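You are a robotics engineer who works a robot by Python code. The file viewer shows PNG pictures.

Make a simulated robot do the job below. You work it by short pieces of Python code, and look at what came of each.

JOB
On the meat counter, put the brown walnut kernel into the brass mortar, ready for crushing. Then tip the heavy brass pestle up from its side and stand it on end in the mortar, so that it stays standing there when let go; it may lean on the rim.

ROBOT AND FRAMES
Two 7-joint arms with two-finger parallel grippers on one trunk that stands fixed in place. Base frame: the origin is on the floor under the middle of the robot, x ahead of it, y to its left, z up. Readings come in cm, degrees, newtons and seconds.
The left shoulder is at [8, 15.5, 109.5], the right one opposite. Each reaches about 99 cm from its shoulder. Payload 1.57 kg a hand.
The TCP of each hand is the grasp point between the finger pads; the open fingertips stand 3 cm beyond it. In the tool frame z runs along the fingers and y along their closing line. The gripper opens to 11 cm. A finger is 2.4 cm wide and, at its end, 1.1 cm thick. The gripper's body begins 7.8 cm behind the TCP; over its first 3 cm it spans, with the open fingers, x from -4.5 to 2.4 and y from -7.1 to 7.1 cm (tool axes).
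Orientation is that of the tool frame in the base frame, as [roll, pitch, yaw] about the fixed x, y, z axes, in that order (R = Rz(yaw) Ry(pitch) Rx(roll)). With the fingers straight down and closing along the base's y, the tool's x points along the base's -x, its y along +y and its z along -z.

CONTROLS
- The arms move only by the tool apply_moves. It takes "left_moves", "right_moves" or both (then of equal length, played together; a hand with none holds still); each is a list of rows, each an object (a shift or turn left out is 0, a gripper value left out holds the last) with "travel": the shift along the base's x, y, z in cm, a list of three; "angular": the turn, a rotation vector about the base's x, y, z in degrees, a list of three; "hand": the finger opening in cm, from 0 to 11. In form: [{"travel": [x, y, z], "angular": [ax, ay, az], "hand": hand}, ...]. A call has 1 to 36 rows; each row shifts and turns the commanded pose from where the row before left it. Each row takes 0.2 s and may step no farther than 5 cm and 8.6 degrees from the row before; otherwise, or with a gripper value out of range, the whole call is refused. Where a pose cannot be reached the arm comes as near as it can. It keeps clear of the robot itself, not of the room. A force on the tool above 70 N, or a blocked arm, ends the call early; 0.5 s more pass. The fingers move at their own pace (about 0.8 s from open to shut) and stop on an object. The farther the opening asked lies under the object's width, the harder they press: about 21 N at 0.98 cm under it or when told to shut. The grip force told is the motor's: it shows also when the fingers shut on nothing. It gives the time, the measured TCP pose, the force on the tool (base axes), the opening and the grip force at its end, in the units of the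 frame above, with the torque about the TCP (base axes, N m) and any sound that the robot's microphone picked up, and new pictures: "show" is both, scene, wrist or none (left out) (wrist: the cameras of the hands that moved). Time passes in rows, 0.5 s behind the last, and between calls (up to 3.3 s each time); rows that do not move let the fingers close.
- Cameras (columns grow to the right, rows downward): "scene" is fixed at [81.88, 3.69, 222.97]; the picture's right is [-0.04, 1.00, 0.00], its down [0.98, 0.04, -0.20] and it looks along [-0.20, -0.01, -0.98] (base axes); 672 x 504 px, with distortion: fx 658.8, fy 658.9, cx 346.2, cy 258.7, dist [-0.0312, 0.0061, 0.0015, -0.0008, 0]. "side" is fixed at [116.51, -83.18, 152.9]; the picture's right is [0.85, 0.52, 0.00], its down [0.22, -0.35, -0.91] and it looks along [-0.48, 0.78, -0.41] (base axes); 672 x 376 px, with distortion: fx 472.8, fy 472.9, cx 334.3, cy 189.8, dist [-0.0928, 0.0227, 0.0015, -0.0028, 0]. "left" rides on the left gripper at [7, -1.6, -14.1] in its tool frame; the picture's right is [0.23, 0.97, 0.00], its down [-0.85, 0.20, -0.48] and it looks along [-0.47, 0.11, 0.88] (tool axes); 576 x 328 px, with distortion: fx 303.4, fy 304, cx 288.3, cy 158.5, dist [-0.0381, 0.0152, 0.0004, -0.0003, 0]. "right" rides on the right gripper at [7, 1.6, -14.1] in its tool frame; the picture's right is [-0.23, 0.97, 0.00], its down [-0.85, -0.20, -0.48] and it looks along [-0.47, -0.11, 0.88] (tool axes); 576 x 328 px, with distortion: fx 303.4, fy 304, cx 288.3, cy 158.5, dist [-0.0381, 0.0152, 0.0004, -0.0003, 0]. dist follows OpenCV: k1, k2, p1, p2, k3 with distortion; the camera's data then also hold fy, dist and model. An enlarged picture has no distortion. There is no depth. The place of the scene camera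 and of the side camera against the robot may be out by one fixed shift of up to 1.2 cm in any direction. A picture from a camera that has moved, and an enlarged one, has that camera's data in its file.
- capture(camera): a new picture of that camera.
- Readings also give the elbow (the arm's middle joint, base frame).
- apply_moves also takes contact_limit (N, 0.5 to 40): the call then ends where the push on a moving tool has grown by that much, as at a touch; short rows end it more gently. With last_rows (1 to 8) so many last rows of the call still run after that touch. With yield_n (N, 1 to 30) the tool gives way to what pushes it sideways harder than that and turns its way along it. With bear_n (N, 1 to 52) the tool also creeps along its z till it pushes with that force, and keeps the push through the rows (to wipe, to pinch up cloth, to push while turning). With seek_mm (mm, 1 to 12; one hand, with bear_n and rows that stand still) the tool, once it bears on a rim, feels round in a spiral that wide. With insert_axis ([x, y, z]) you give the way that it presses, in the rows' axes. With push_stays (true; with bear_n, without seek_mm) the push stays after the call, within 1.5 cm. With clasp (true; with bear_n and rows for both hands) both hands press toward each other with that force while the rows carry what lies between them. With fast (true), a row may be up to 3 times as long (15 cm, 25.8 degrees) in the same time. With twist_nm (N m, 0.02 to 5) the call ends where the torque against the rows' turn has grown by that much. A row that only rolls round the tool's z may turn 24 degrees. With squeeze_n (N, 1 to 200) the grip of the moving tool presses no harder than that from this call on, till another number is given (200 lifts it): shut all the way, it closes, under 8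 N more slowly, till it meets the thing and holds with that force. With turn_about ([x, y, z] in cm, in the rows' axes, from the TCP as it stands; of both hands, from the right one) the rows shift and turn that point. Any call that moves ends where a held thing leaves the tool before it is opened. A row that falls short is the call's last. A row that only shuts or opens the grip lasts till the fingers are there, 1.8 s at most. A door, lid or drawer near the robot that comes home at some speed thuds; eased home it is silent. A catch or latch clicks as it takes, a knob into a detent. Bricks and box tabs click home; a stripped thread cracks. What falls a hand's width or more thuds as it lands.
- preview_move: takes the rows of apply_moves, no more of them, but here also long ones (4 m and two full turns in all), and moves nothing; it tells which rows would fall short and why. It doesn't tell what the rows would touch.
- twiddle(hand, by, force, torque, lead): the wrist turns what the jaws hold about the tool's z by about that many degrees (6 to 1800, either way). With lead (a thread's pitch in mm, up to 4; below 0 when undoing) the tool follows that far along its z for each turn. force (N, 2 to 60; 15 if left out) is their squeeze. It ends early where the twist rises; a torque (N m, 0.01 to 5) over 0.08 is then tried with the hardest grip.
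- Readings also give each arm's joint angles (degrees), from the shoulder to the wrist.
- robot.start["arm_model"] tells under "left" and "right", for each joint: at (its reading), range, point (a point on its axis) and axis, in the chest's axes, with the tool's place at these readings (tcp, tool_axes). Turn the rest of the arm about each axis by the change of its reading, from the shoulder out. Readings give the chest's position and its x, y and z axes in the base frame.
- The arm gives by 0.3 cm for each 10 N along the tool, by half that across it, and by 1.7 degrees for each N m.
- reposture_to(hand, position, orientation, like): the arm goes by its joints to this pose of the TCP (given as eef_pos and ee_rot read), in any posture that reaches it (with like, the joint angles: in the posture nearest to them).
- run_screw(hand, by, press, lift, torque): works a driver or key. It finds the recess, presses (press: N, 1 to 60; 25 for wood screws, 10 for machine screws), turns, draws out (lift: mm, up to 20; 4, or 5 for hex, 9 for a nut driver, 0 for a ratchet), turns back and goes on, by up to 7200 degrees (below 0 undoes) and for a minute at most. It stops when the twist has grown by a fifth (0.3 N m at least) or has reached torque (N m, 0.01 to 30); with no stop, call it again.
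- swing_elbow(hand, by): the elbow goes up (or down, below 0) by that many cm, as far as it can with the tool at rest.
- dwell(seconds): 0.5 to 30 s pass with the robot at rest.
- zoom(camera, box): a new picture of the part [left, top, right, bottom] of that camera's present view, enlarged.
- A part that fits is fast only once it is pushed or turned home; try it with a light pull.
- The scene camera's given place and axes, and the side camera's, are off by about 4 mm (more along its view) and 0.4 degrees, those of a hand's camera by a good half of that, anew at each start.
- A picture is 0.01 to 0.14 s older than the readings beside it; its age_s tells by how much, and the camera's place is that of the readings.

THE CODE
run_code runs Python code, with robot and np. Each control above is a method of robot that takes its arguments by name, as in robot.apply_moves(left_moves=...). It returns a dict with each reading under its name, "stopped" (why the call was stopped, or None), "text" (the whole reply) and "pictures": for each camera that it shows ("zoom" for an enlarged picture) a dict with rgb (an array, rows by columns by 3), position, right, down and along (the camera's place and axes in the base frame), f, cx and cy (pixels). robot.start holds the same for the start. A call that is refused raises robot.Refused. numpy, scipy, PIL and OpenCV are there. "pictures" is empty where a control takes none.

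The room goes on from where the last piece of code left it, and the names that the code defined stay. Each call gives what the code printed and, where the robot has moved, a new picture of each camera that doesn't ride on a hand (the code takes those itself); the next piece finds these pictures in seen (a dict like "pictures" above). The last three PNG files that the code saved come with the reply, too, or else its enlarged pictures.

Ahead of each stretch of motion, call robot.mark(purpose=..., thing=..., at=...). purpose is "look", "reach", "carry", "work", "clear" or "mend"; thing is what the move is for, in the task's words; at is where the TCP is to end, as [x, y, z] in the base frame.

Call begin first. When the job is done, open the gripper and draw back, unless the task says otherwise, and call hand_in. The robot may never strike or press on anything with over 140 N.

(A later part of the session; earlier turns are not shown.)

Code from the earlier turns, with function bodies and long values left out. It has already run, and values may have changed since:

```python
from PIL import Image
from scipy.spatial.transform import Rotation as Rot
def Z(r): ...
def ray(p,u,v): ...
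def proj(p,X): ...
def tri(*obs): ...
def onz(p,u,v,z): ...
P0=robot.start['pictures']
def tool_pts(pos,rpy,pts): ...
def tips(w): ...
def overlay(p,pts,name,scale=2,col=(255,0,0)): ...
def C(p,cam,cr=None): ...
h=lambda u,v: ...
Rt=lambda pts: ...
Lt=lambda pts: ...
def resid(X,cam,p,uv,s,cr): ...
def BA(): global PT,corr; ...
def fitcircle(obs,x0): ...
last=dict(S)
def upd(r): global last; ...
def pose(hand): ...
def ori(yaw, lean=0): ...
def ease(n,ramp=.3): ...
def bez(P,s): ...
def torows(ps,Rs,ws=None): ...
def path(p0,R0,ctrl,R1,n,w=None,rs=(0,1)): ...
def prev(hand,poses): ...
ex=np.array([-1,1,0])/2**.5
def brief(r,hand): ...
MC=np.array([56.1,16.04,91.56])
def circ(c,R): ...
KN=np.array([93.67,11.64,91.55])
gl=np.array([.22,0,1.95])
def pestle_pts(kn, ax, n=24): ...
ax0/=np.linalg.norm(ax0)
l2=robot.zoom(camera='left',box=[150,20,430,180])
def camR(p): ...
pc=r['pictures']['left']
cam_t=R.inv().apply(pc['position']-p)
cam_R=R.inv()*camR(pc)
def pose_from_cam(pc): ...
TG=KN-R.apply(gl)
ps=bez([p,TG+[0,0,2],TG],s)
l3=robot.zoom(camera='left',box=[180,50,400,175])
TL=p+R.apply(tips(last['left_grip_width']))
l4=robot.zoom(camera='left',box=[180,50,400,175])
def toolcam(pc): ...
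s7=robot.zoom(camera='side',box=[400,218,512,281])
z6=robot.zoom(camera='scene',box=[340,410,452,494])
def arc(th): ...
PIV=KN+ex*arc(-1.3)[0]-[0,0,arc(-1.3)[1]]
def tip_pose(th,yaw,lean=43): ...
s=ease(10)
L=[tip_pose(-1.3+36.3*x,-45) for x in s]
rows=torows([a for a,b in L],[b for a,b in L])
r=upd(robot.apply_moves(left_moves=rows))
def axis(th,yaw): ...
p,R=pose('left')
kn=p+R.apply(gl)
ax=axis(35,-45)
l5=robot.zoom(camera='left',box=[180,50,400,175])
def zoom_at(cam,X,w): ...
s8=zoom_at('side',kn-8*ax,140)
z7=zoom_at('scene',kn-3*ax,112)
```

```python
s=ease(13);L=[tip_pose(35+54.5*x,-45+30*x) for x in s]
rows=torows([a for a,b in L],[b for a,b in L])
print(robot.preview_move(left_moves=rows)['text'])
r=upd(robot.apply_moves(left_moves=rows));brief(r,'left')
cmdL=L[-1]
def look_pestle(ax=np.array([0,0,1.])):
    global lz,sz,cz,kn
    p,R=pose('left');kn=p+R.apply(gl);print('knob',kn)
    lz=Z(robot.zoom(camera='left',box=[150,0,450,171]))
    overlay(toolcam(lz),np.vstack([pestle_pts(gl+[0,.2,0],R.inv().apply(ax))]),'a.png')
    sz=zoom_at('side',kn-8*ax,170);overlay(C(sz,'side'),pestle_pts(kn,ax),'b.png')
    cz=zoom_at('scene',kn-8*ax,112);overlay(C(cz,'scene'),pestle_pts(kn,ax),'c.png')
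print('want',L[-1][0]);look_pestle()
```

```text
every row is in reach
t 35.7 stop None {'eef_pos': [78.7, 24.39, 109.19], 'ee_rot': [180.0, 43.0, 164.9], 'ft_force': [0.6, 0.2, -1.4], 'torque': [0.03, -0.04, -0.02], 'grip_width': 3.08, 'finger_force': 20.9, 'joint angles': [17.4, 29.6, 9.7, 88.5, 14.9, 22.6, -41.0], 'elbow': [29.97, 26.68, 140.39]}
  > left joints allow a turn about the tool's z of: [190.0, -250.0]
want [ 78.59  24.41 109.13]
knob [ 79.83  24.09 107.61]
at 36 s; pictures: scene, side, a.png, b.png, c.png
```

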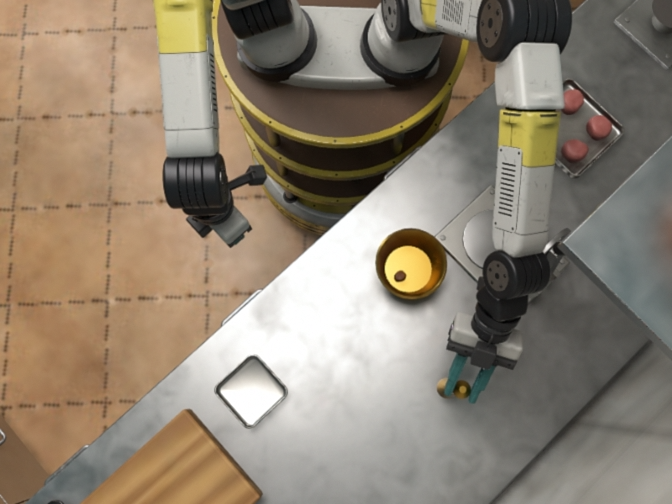

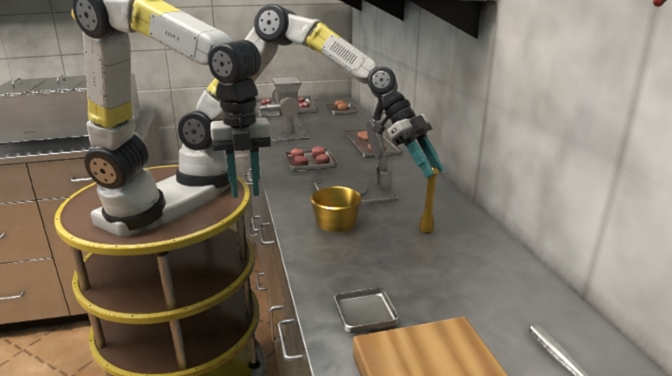

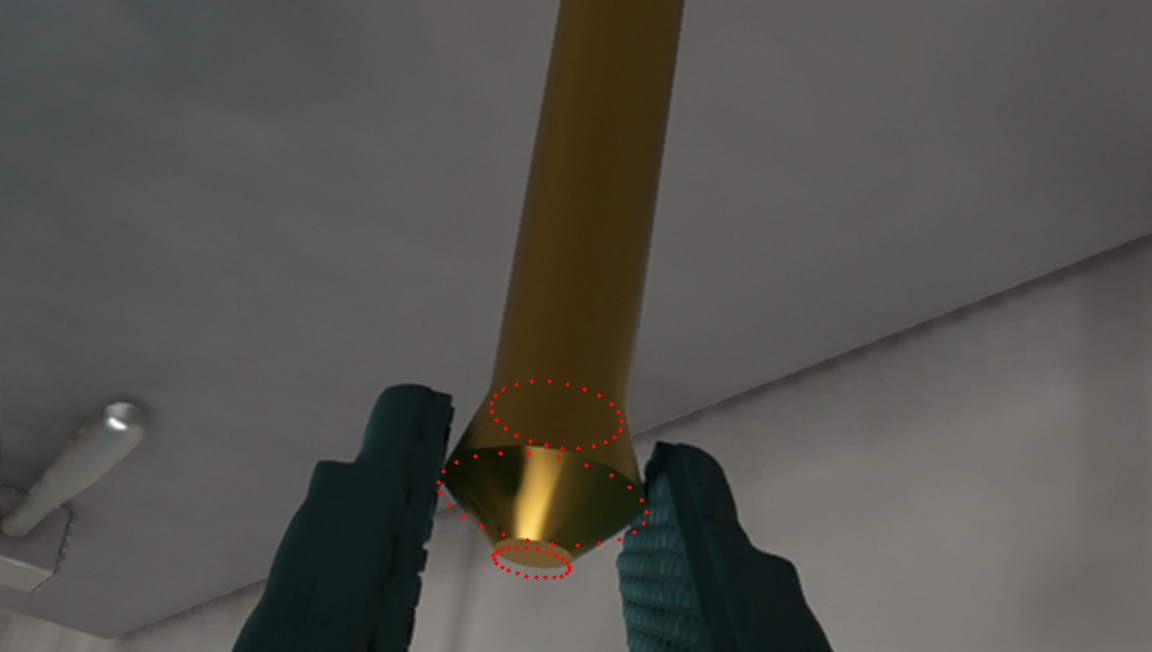

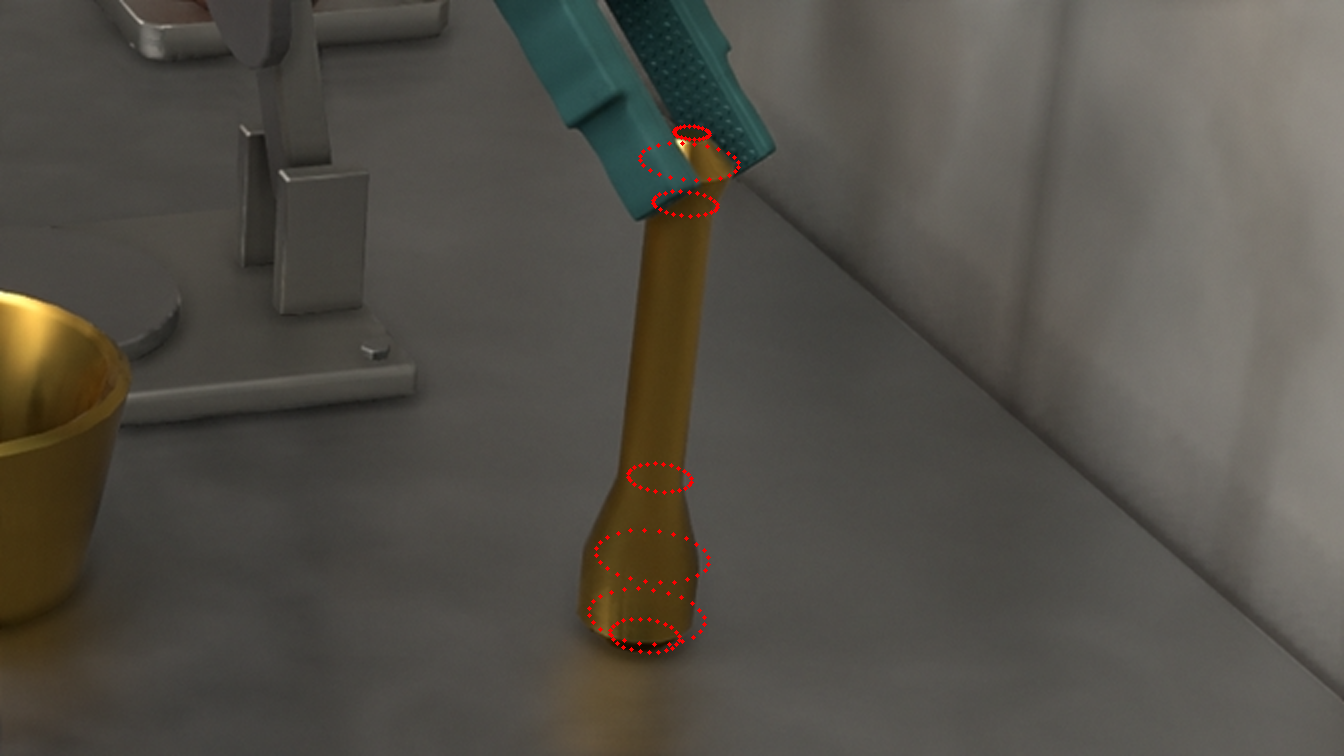

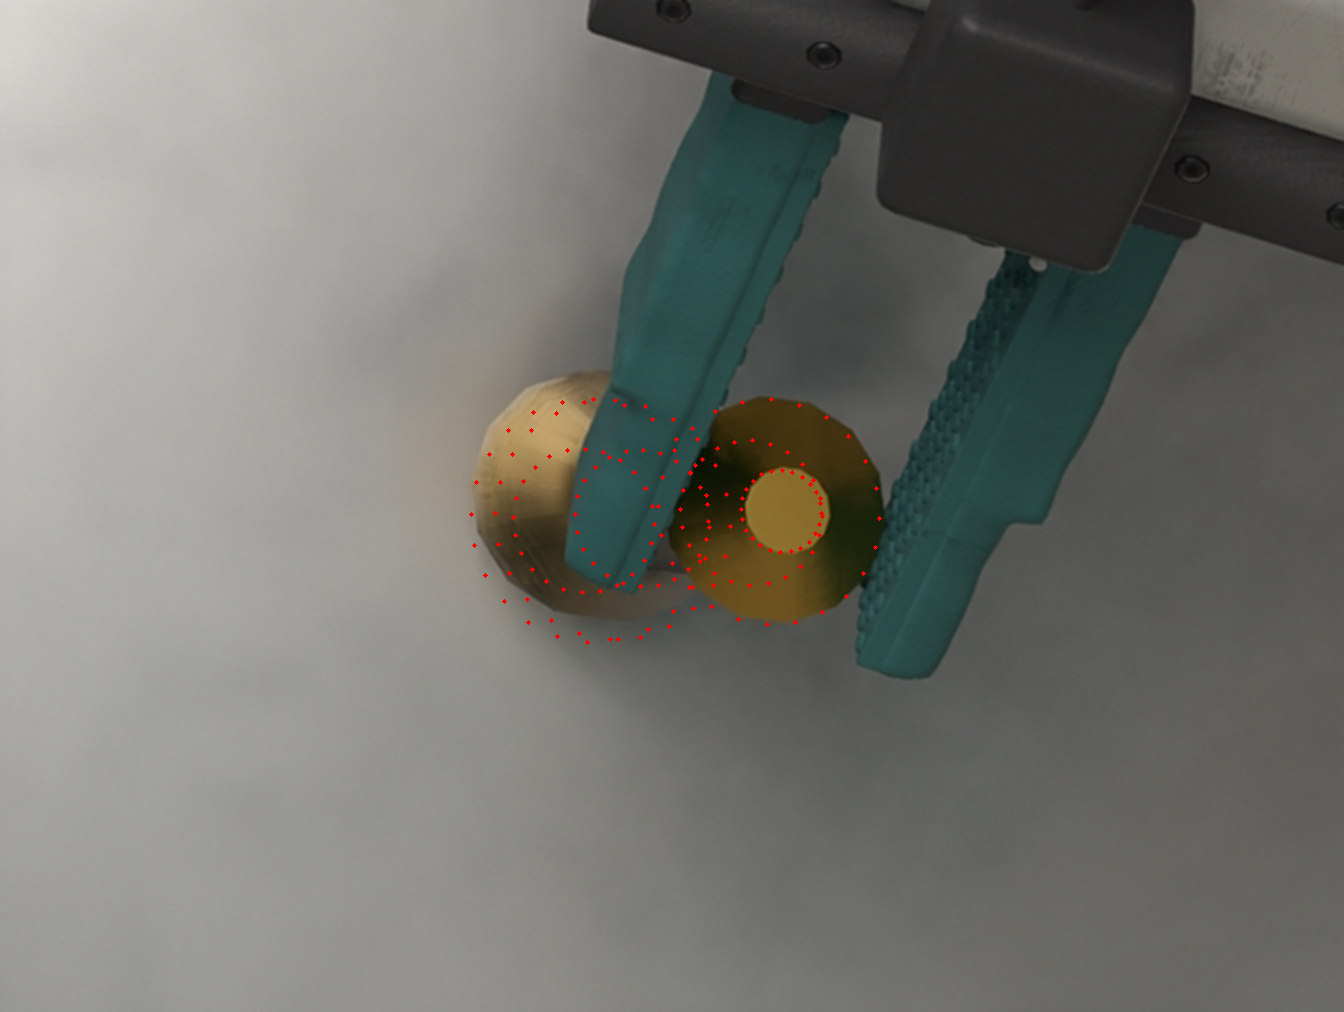

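```python
PB=MC+1.85*ex;PB[2]=91.25
RF=ori(0,43)
TF=PB+[0,0,17.6]-RF.apply(gl);print(TF)
robot.mark(purpose='carry',thing='brass pestle',at=[float(x) for x in TF])
p,R=cmdL;up=TF+[0,0,7.8]
rows,ps,Rs=path(p,R,[p+[0,0,7],p+[-2,-.6,11.5],up+[6,1.7,2.2],up+[1,.3,2],up],RF,19)
for a,b in zip(ps,Rs):
    hb=a+b.apply(gl)-[0,0,17.6];print(hb,round(np.linalg.norm((hb-MC)[:2]),1),a+b.apply([0,0,-24.3]))
print(robot.preview_move(left_moves=rows)['text'])
hb=ps+Rs.apply(gl)-[0,0,17.6];d=np.linalg.norm((hb-MC)[:,:2],axis=1)
assert hb[(d<11)&(d>4),2].min()>99.5
r=upd(robot.apply_moves(left_moves=rows));brief(r,'left')
cmdL=(up,RF)
look_pestle()
```

```text
[ 53.62  17.35 110.43]
[79.71 24.11 89.95] 25.0 [ 62.58  28.7  126.9 ]
[79.71 24.11 90.25] 25.0 [ 62.57  28.66 127.2 ]
[79.69 24.11 91.12] 24.9 [ 62.51  28.54 128.06]
[79.55 24.08 92.48] 24.8 [ 62.32  28.32 129.43]
[79.1  23.97 94.19] 24.3 [ 61.81  27.95 131.14]
[78.1  23.7  95.94] 23.3 [ 60.75  27.4  132.88]
[76.58 23.28 97.38] 21.7 [ 59.16  26.68 134.33]
[74.77 22.79 98.44] 19.9 [ 57.3   25.88 135.39]
[72.83 22.26 99.21] 17.9 [ 55.31  25.04 136.16]
[70.83 21.72 99.77] 15.8 [ 53.26  24.19 136.71]
[ 68.79  21.16 100.17] 13.7 [ 51.18  23.32 137.12]
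[ 66.73  20.6  100.45] 11.6 [ 49.08  22.45 137.4 ]
[ 64.66  20.04 100.62] 9.4 [ 46.98  21.58 137.57]
[ 62.58  19.47 100.7 ] 7.3 [ 44.88  20.7  137.65]
[ 60.51  18.91 100.67] 5.3 [ 42.79  19.83 137.62]
[ 58.55  18.37 100.53] 3.4 [ 40.82  19.   137.48]
[ 56.86  17.92 100.25] 2.0 [ 39.12  18.28 137.2 ]
[55.61 17.57 99.81] 1.6 [ 37.87  17.74 136.76]
[54.95 17.39 99.3 ] 1.8 [ 37.21  17.43 136.24]
[54.79 17.35 99.05] 1.8 [ 37.05  17.35 136.  ]
every row is in reach
t 39.9 stop None {'eef_pos': [53.52, 17.37, 118.19], 'ee_rot': [179.9, 42.9, -179.9], 'ft_force': [0.4, 0.0, -4.5], 'torque': [0.0, 0.03, 0.02], 'grip_width': 3.08, 'finger_force': 20.8, 'joint angles': [1.9, -11.2, 6.1, 128.7, -24.9, 21.3, 20.9], 'elbow': [3.8, 21.28, 148.33]}
  > left joints allow a turn about the tool's z of: [230.0, -240.0]
knob [ 54.69  17.38 116.61]
at 40 s; pictures: scene, side, a.png, b.png, c.png
```

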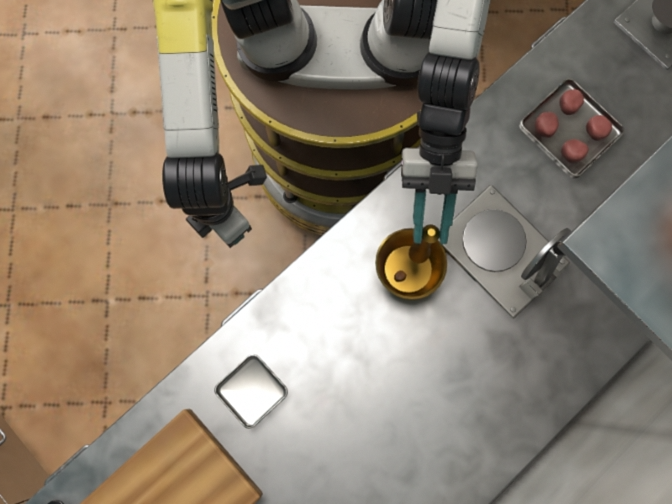

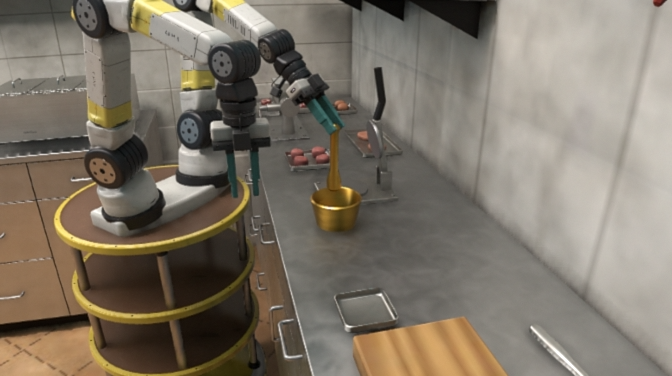

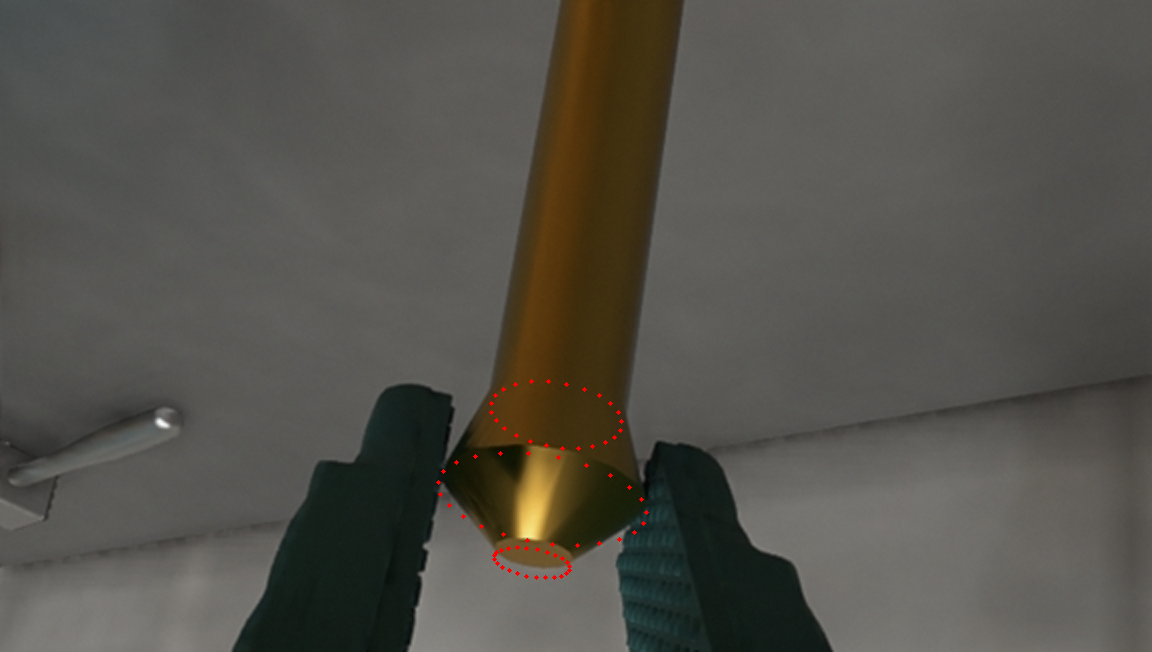

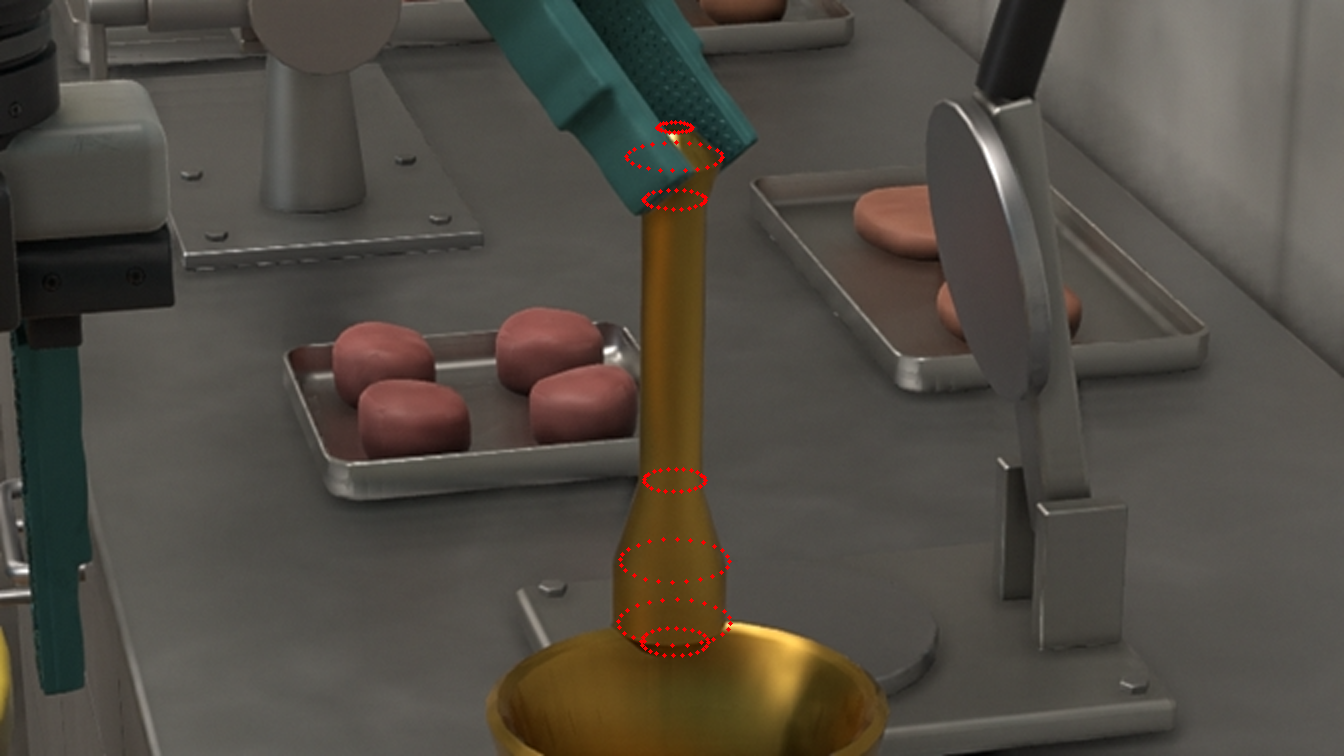

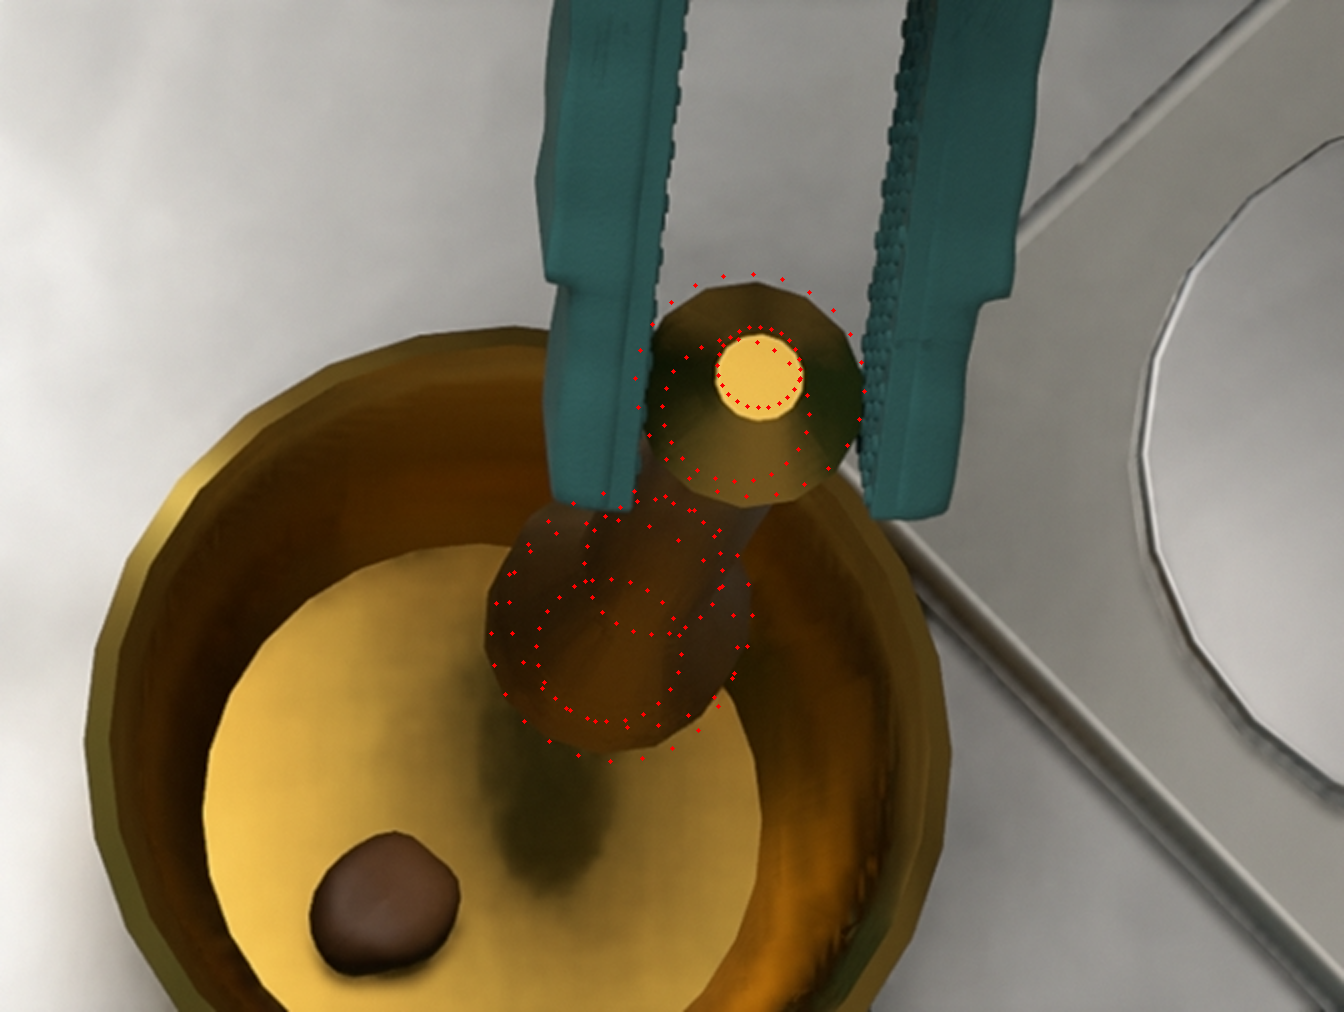

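```python
dz=np.array([.3,.45]+[.5]*12+[.35,.25,.15,.12,.1,.1,.1,.1,.1,.1,.1])
zc=np.concatenate([[0],np.cumsum(dz)]);print(zc[-1])
k0=cmdL[0]+cmdL[1].apply(gl)
Rs=[Rot.from_euler('x',.3*min(1,z/5),degrees=True)*ori(0,43+min(1,z/5)) for z in zc]
ps=[k0-[0,0,z]-R.apply(gl) for z,R in zip(zc,Rs)]
rows=torows(ps,Rs)
print(robot.preview_move(left_moves=rows)['text'])
r=upd(robot.apply_moves(left_moves=rows,contact_limit=4));brief(r,'left')
look_pestle()
```

```text
8.319999999999999
every row is in reach
t 44.6 stop stopped in row 21 (left hand): the force on the tool changed by as much as was asked; the commanded pose now lies on the row's line, as far along as the tool got {'eef_pos': [53.46, 17.28, 110.52], 'ee_rot': [179.8, 43.8, 180.0], 'ft_force': [-0.2, 0.0, -4.0], 'torque': [-0.03, 0.01, -0.01], 'grip_width': 3.08, 'finger_force': 20.4, 'joint angles': [24.9, -6.0, 26.2, 138.0, -59.2, 6.7, 55.3], 'elbow': [8.09, 19.87, 148.75]}
  > left joints allow a turn about the tool's z of: [240.0, -250.0]
  > stopped in row 21 (left hand): the force on the tool changed by as much as was asked; the commanded pose now lies on the row's line, as far along as the tool got
knob [ 54.65  17.29 108.96]
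at 45 s; pictures: scene, side, a.png, b.png, c.png
```

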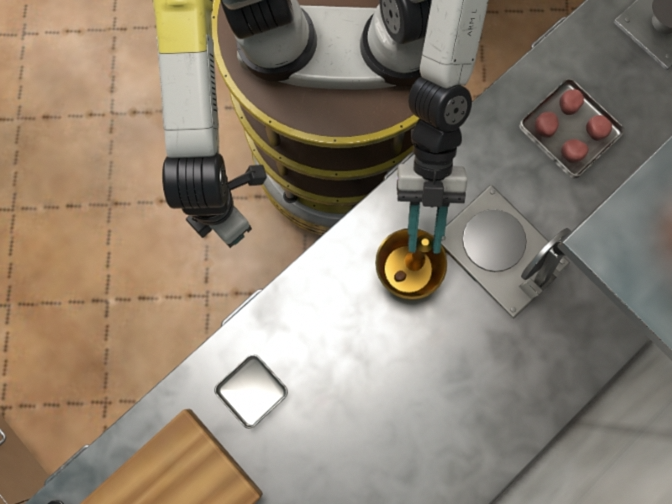

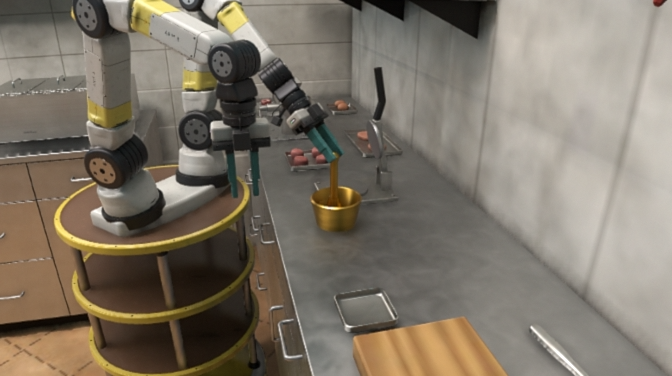

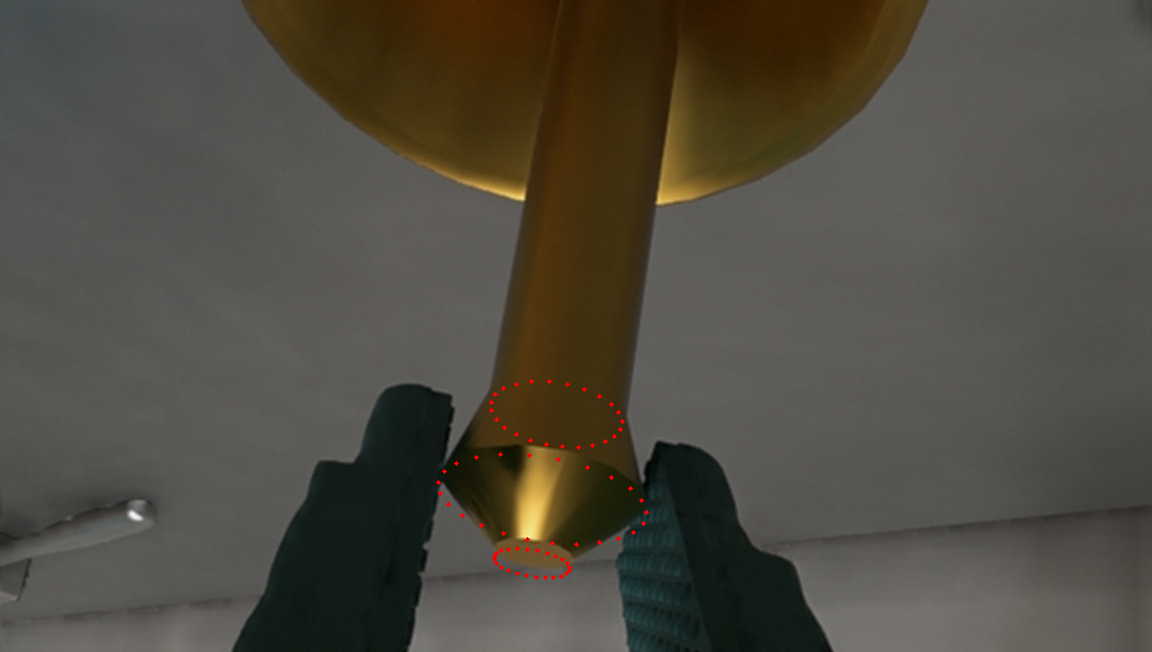

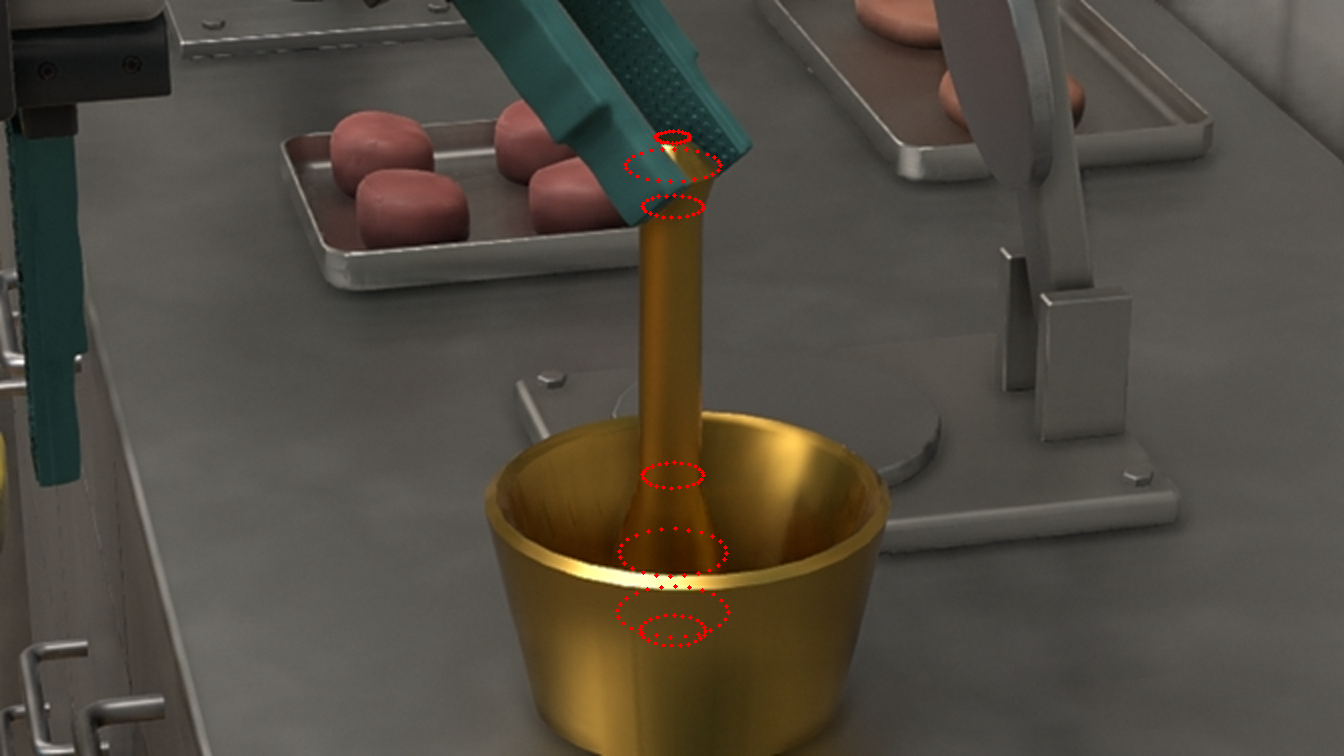

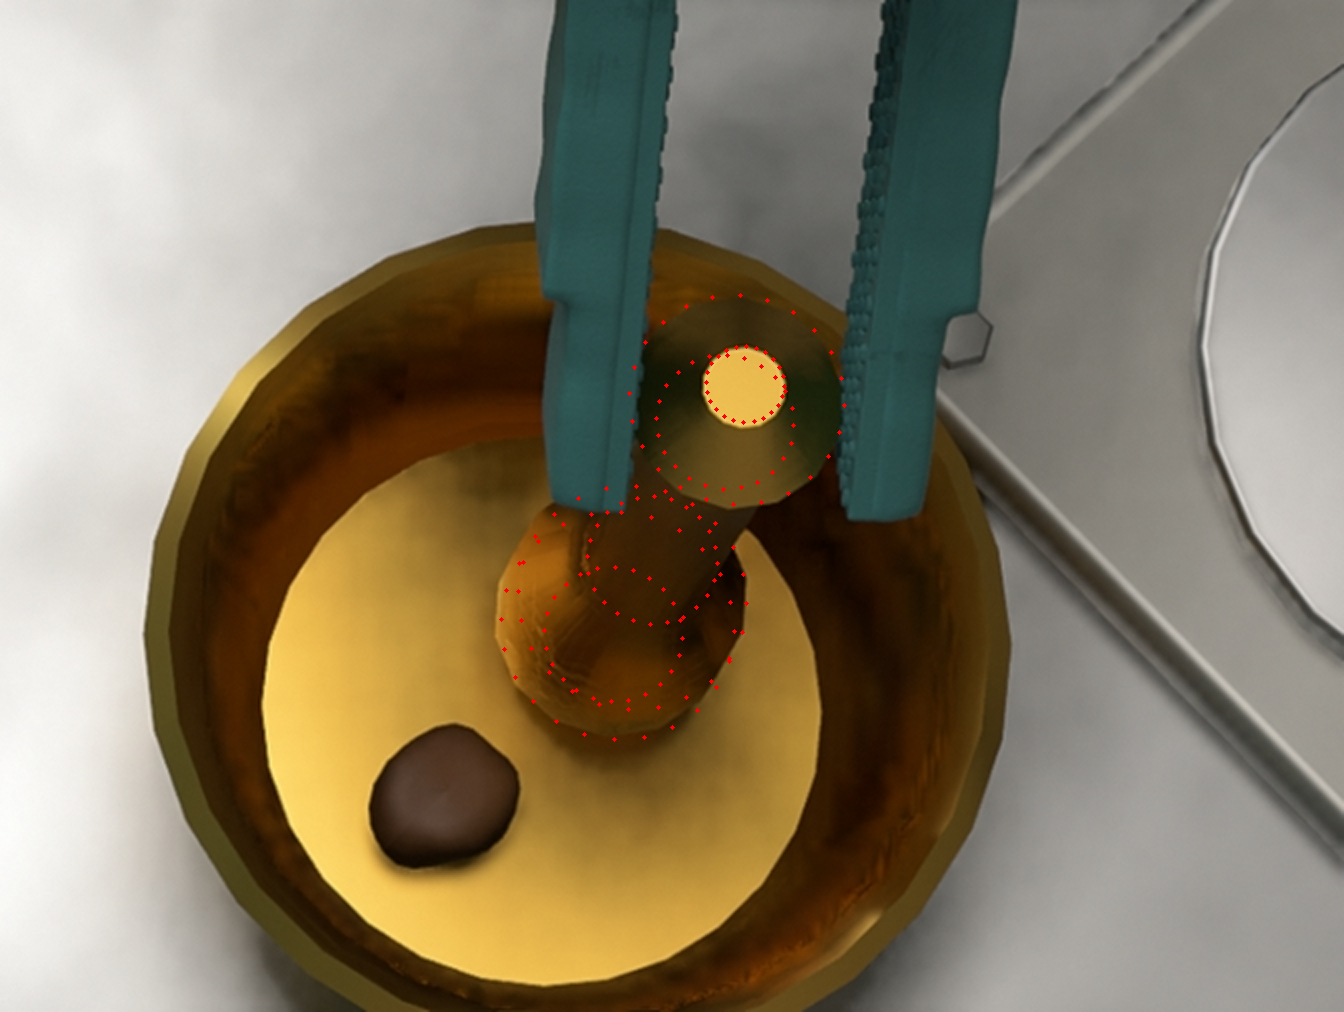

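```python
r=upd(robot.apply_moves(left_moves=[{'travel':[0,0,-.1]},{'travel':[0,0,0]},{'travel':[0,0,0]},{'travel':[0,0,0]}]));brief(r,'left')
if r['left_mean force'][2]>-2.2:
    robot.mark(purpose='clear',thing='brass pestle',at=[48,20,123])
    r=upd(robot.apply_moves(left_moves=[{'hand':4.4}]));brief(r,'left')
look_pestle()
```

```text
t 45.5 stop None {'eef_pos': [53.5, 17.29, 110.52], 'ee_rot': [179.7, 43.8, -179.9], 'ft_force': [-0.3, 0.1, -1.1], 'mean force': [0.19, -0.02, -2.02], 'torque': [0.04, 0.03, 0.0], 'grip_width': 3.08, 'finger_force': 21.1, 'joint angles': [25.7, -6.0, 26.9, 138.0, -60.4, 6.4, 56.5], 'elbow': [8.5, 19.95, 148.77]}
  > left joints allow a turn about the tool's z of: [240.0, -250.0]
t 46.3 stop None {'eef_pos': [53.53, 17.26, 110.45], 'ee_rot': [179.7, 43.8, -179.9], 'ft_force': [0.2, 0.8, 0.1], 'mean force': [-0.26, 0.2, 0.2], 'torque': [0.01, 0.04, 0.0], 'grip_width': 4.43, 'finger_force': 0.0, 'joint angles': [26.2, -5.8, 27.4, 138.0, -61.4, 6.4, 57.5], 'elbow': [8.29, 20.23, 148.67]}
  > left joints allow a turn about the tool's z of: [240.0, -250.0]
knob [ 54.72  17.27 108.89]
at 46 s; pictures: scene, side, a.png, b.png, c.png
```

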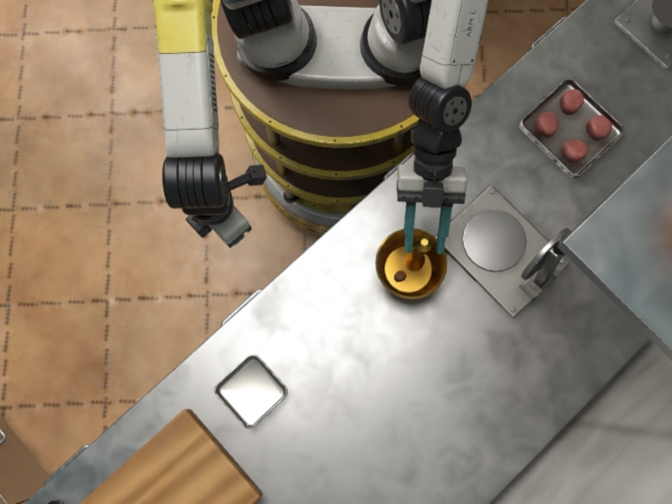

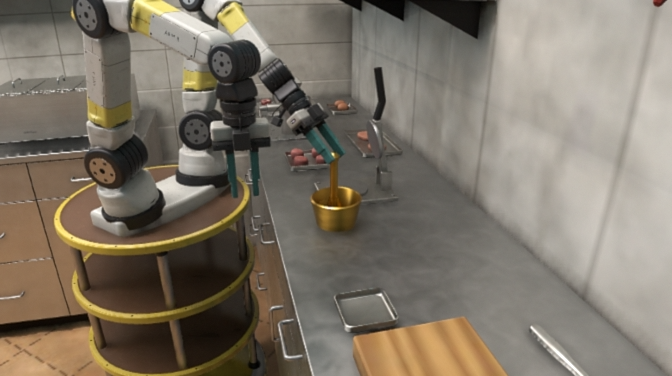

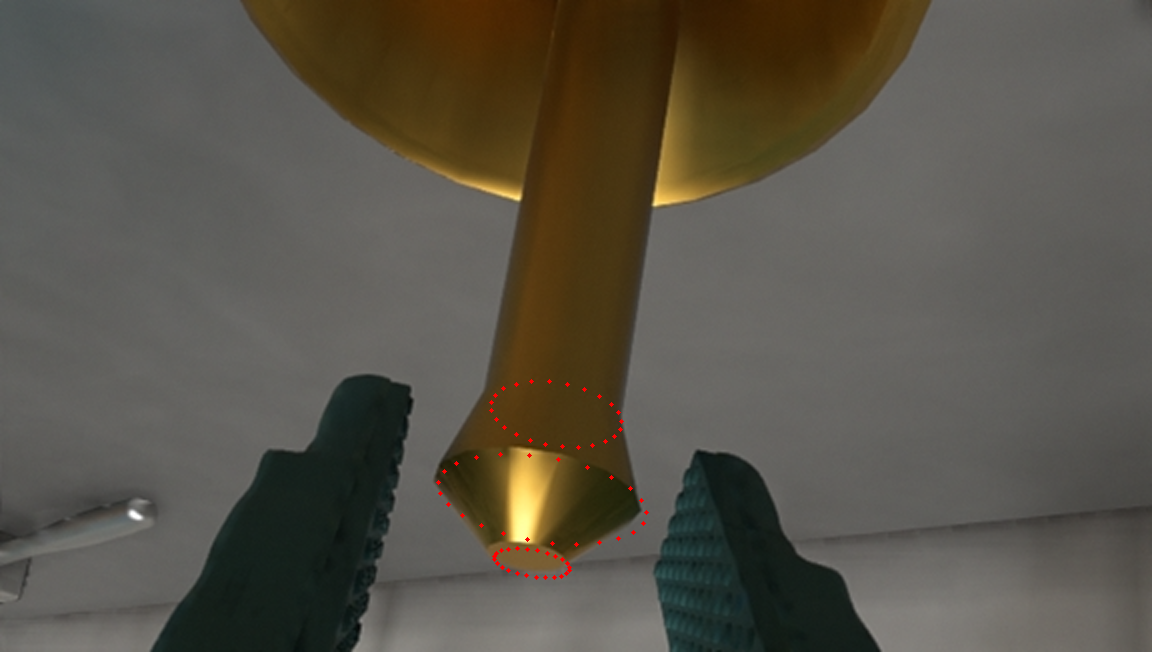

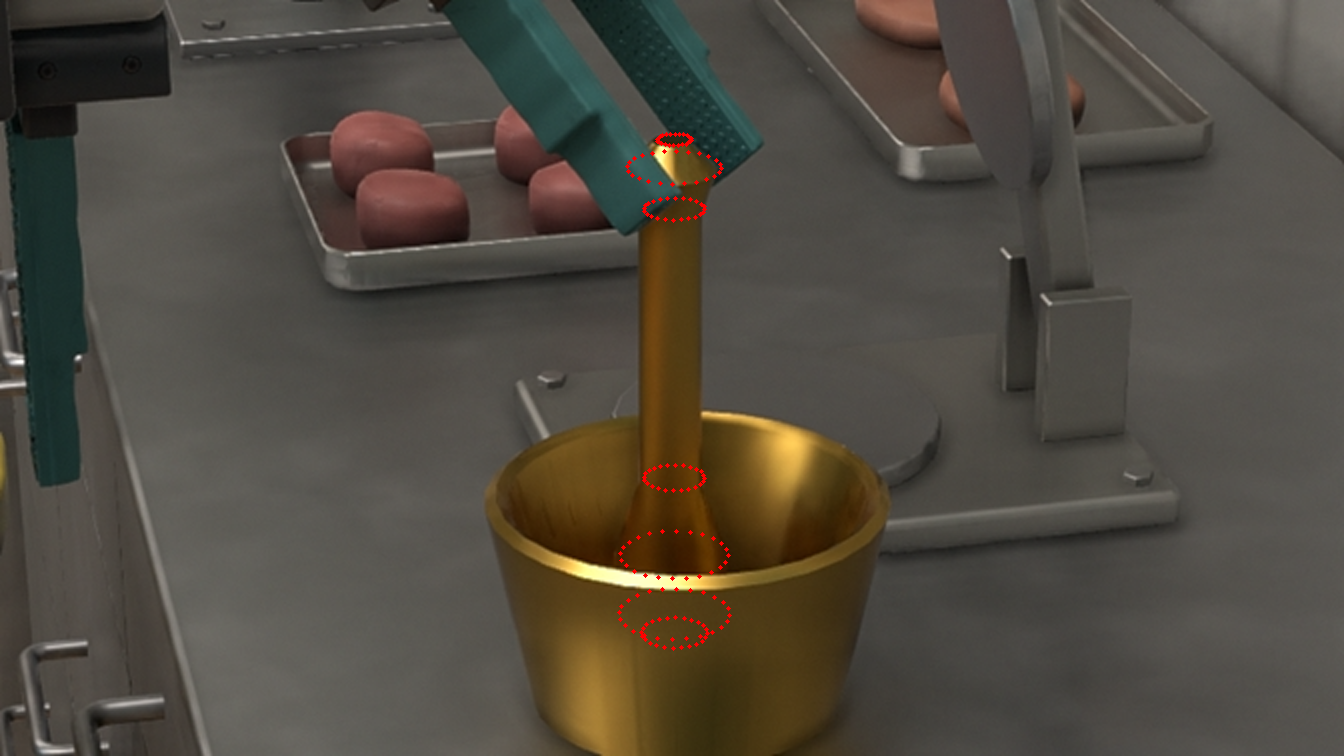

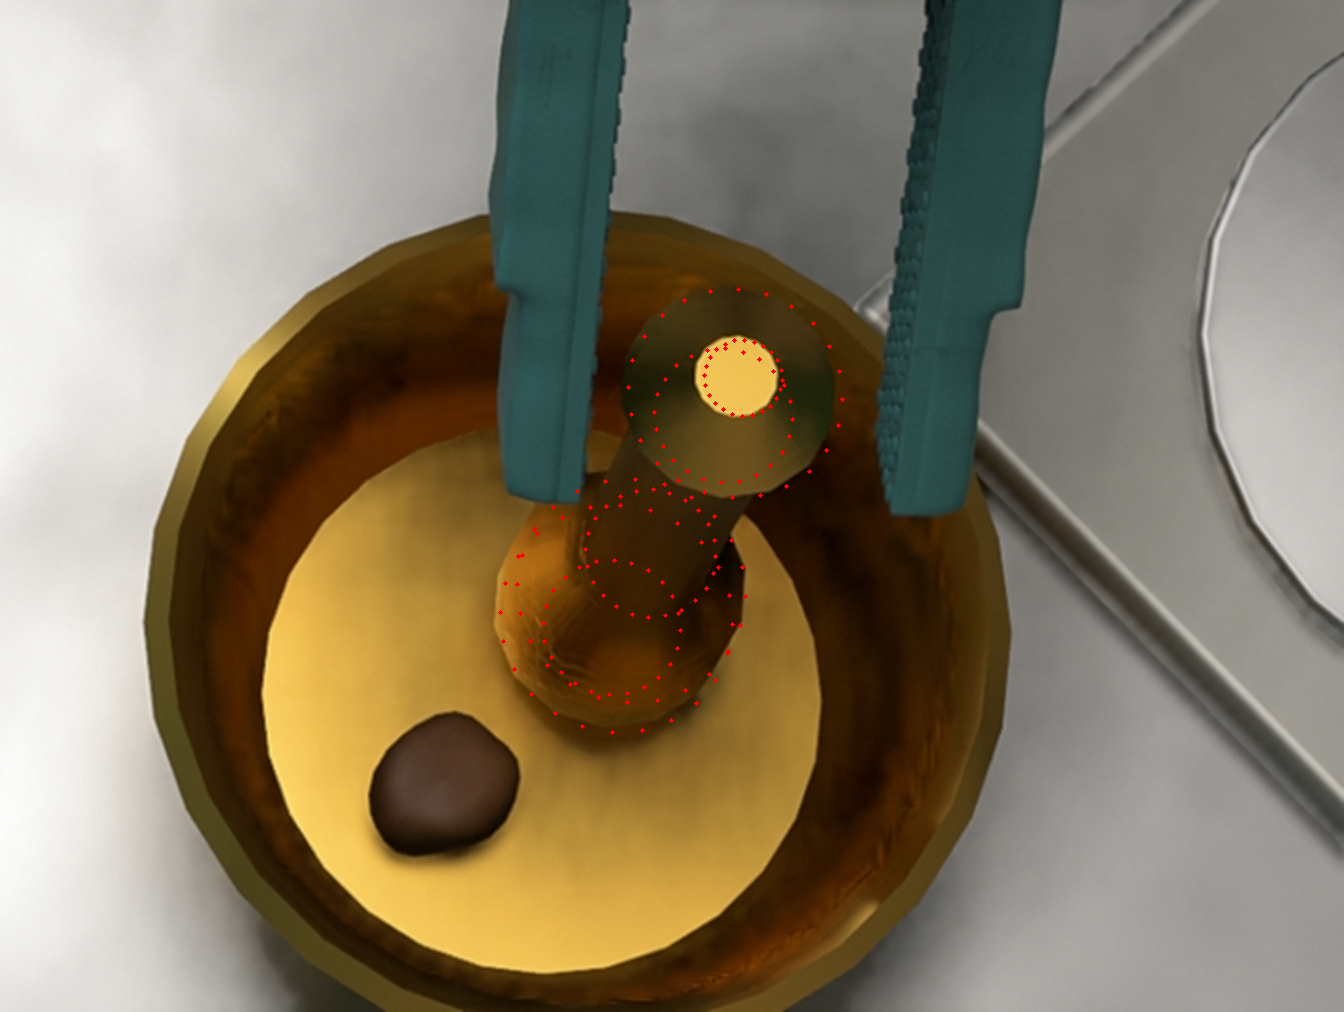

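```python
p,R=pose('left')
rows,ps,Rs=path(p,R,[p+[-.5,0,7],[48,19,124]],ori(0,25),11,w=(5.2,11),rs=(.15,1))
print(robot.preview_move(left_moves=rows)['text'])
r=upd(robot.apply_moves(left_moves=rows));brief(r,'left')
a1=Z(robot.zoom(camera='side',box=[250,140,420,236]))
d=robot.dwell(seconds=2)
a2=Z(robot.zoom(camera='side',box=[250,140,420,236]))
a3=Z(robot.zoom(camera='scene',box=[355,210,467,322]))
overlay(C(a2,'side'),pestle_pts(kn,np.array([0,0,1.])),'a.png')
Image.fromarray(a3['rgb']).save('b.png')
now=robot.capture(camera='scene')['pictures']['scene']['rgb']
Image.fromarray(((now.astype(float)+P0['scene']['rgb'])/2).astype(np.uint8)).resize((1344,1008)).save('c.png')
```

```text
every row is in reach
t 49.4 stop None {'eef_pos': [48.18, 19.03, 123.86], 'ee_rot': [180.0, 25.5, 179.7], 'ft_force': [0.5, -0.8, 0.0], 'torque': [-0.01, -0.04, 0.04], 'grip_width': 11.01, 'finger_force': 0.2, 'joint angles': [-3.3, -13.5, 0.8, 113.9, -11.9, 54.9, 6.4], 'elbow': [2.68, 21.81, 147.88]}
  > left joints allow a turn about the tool's z of: [190.0, -220.0]
at 51 s; pictures: scene, side, a.png, b.png, c.png
```

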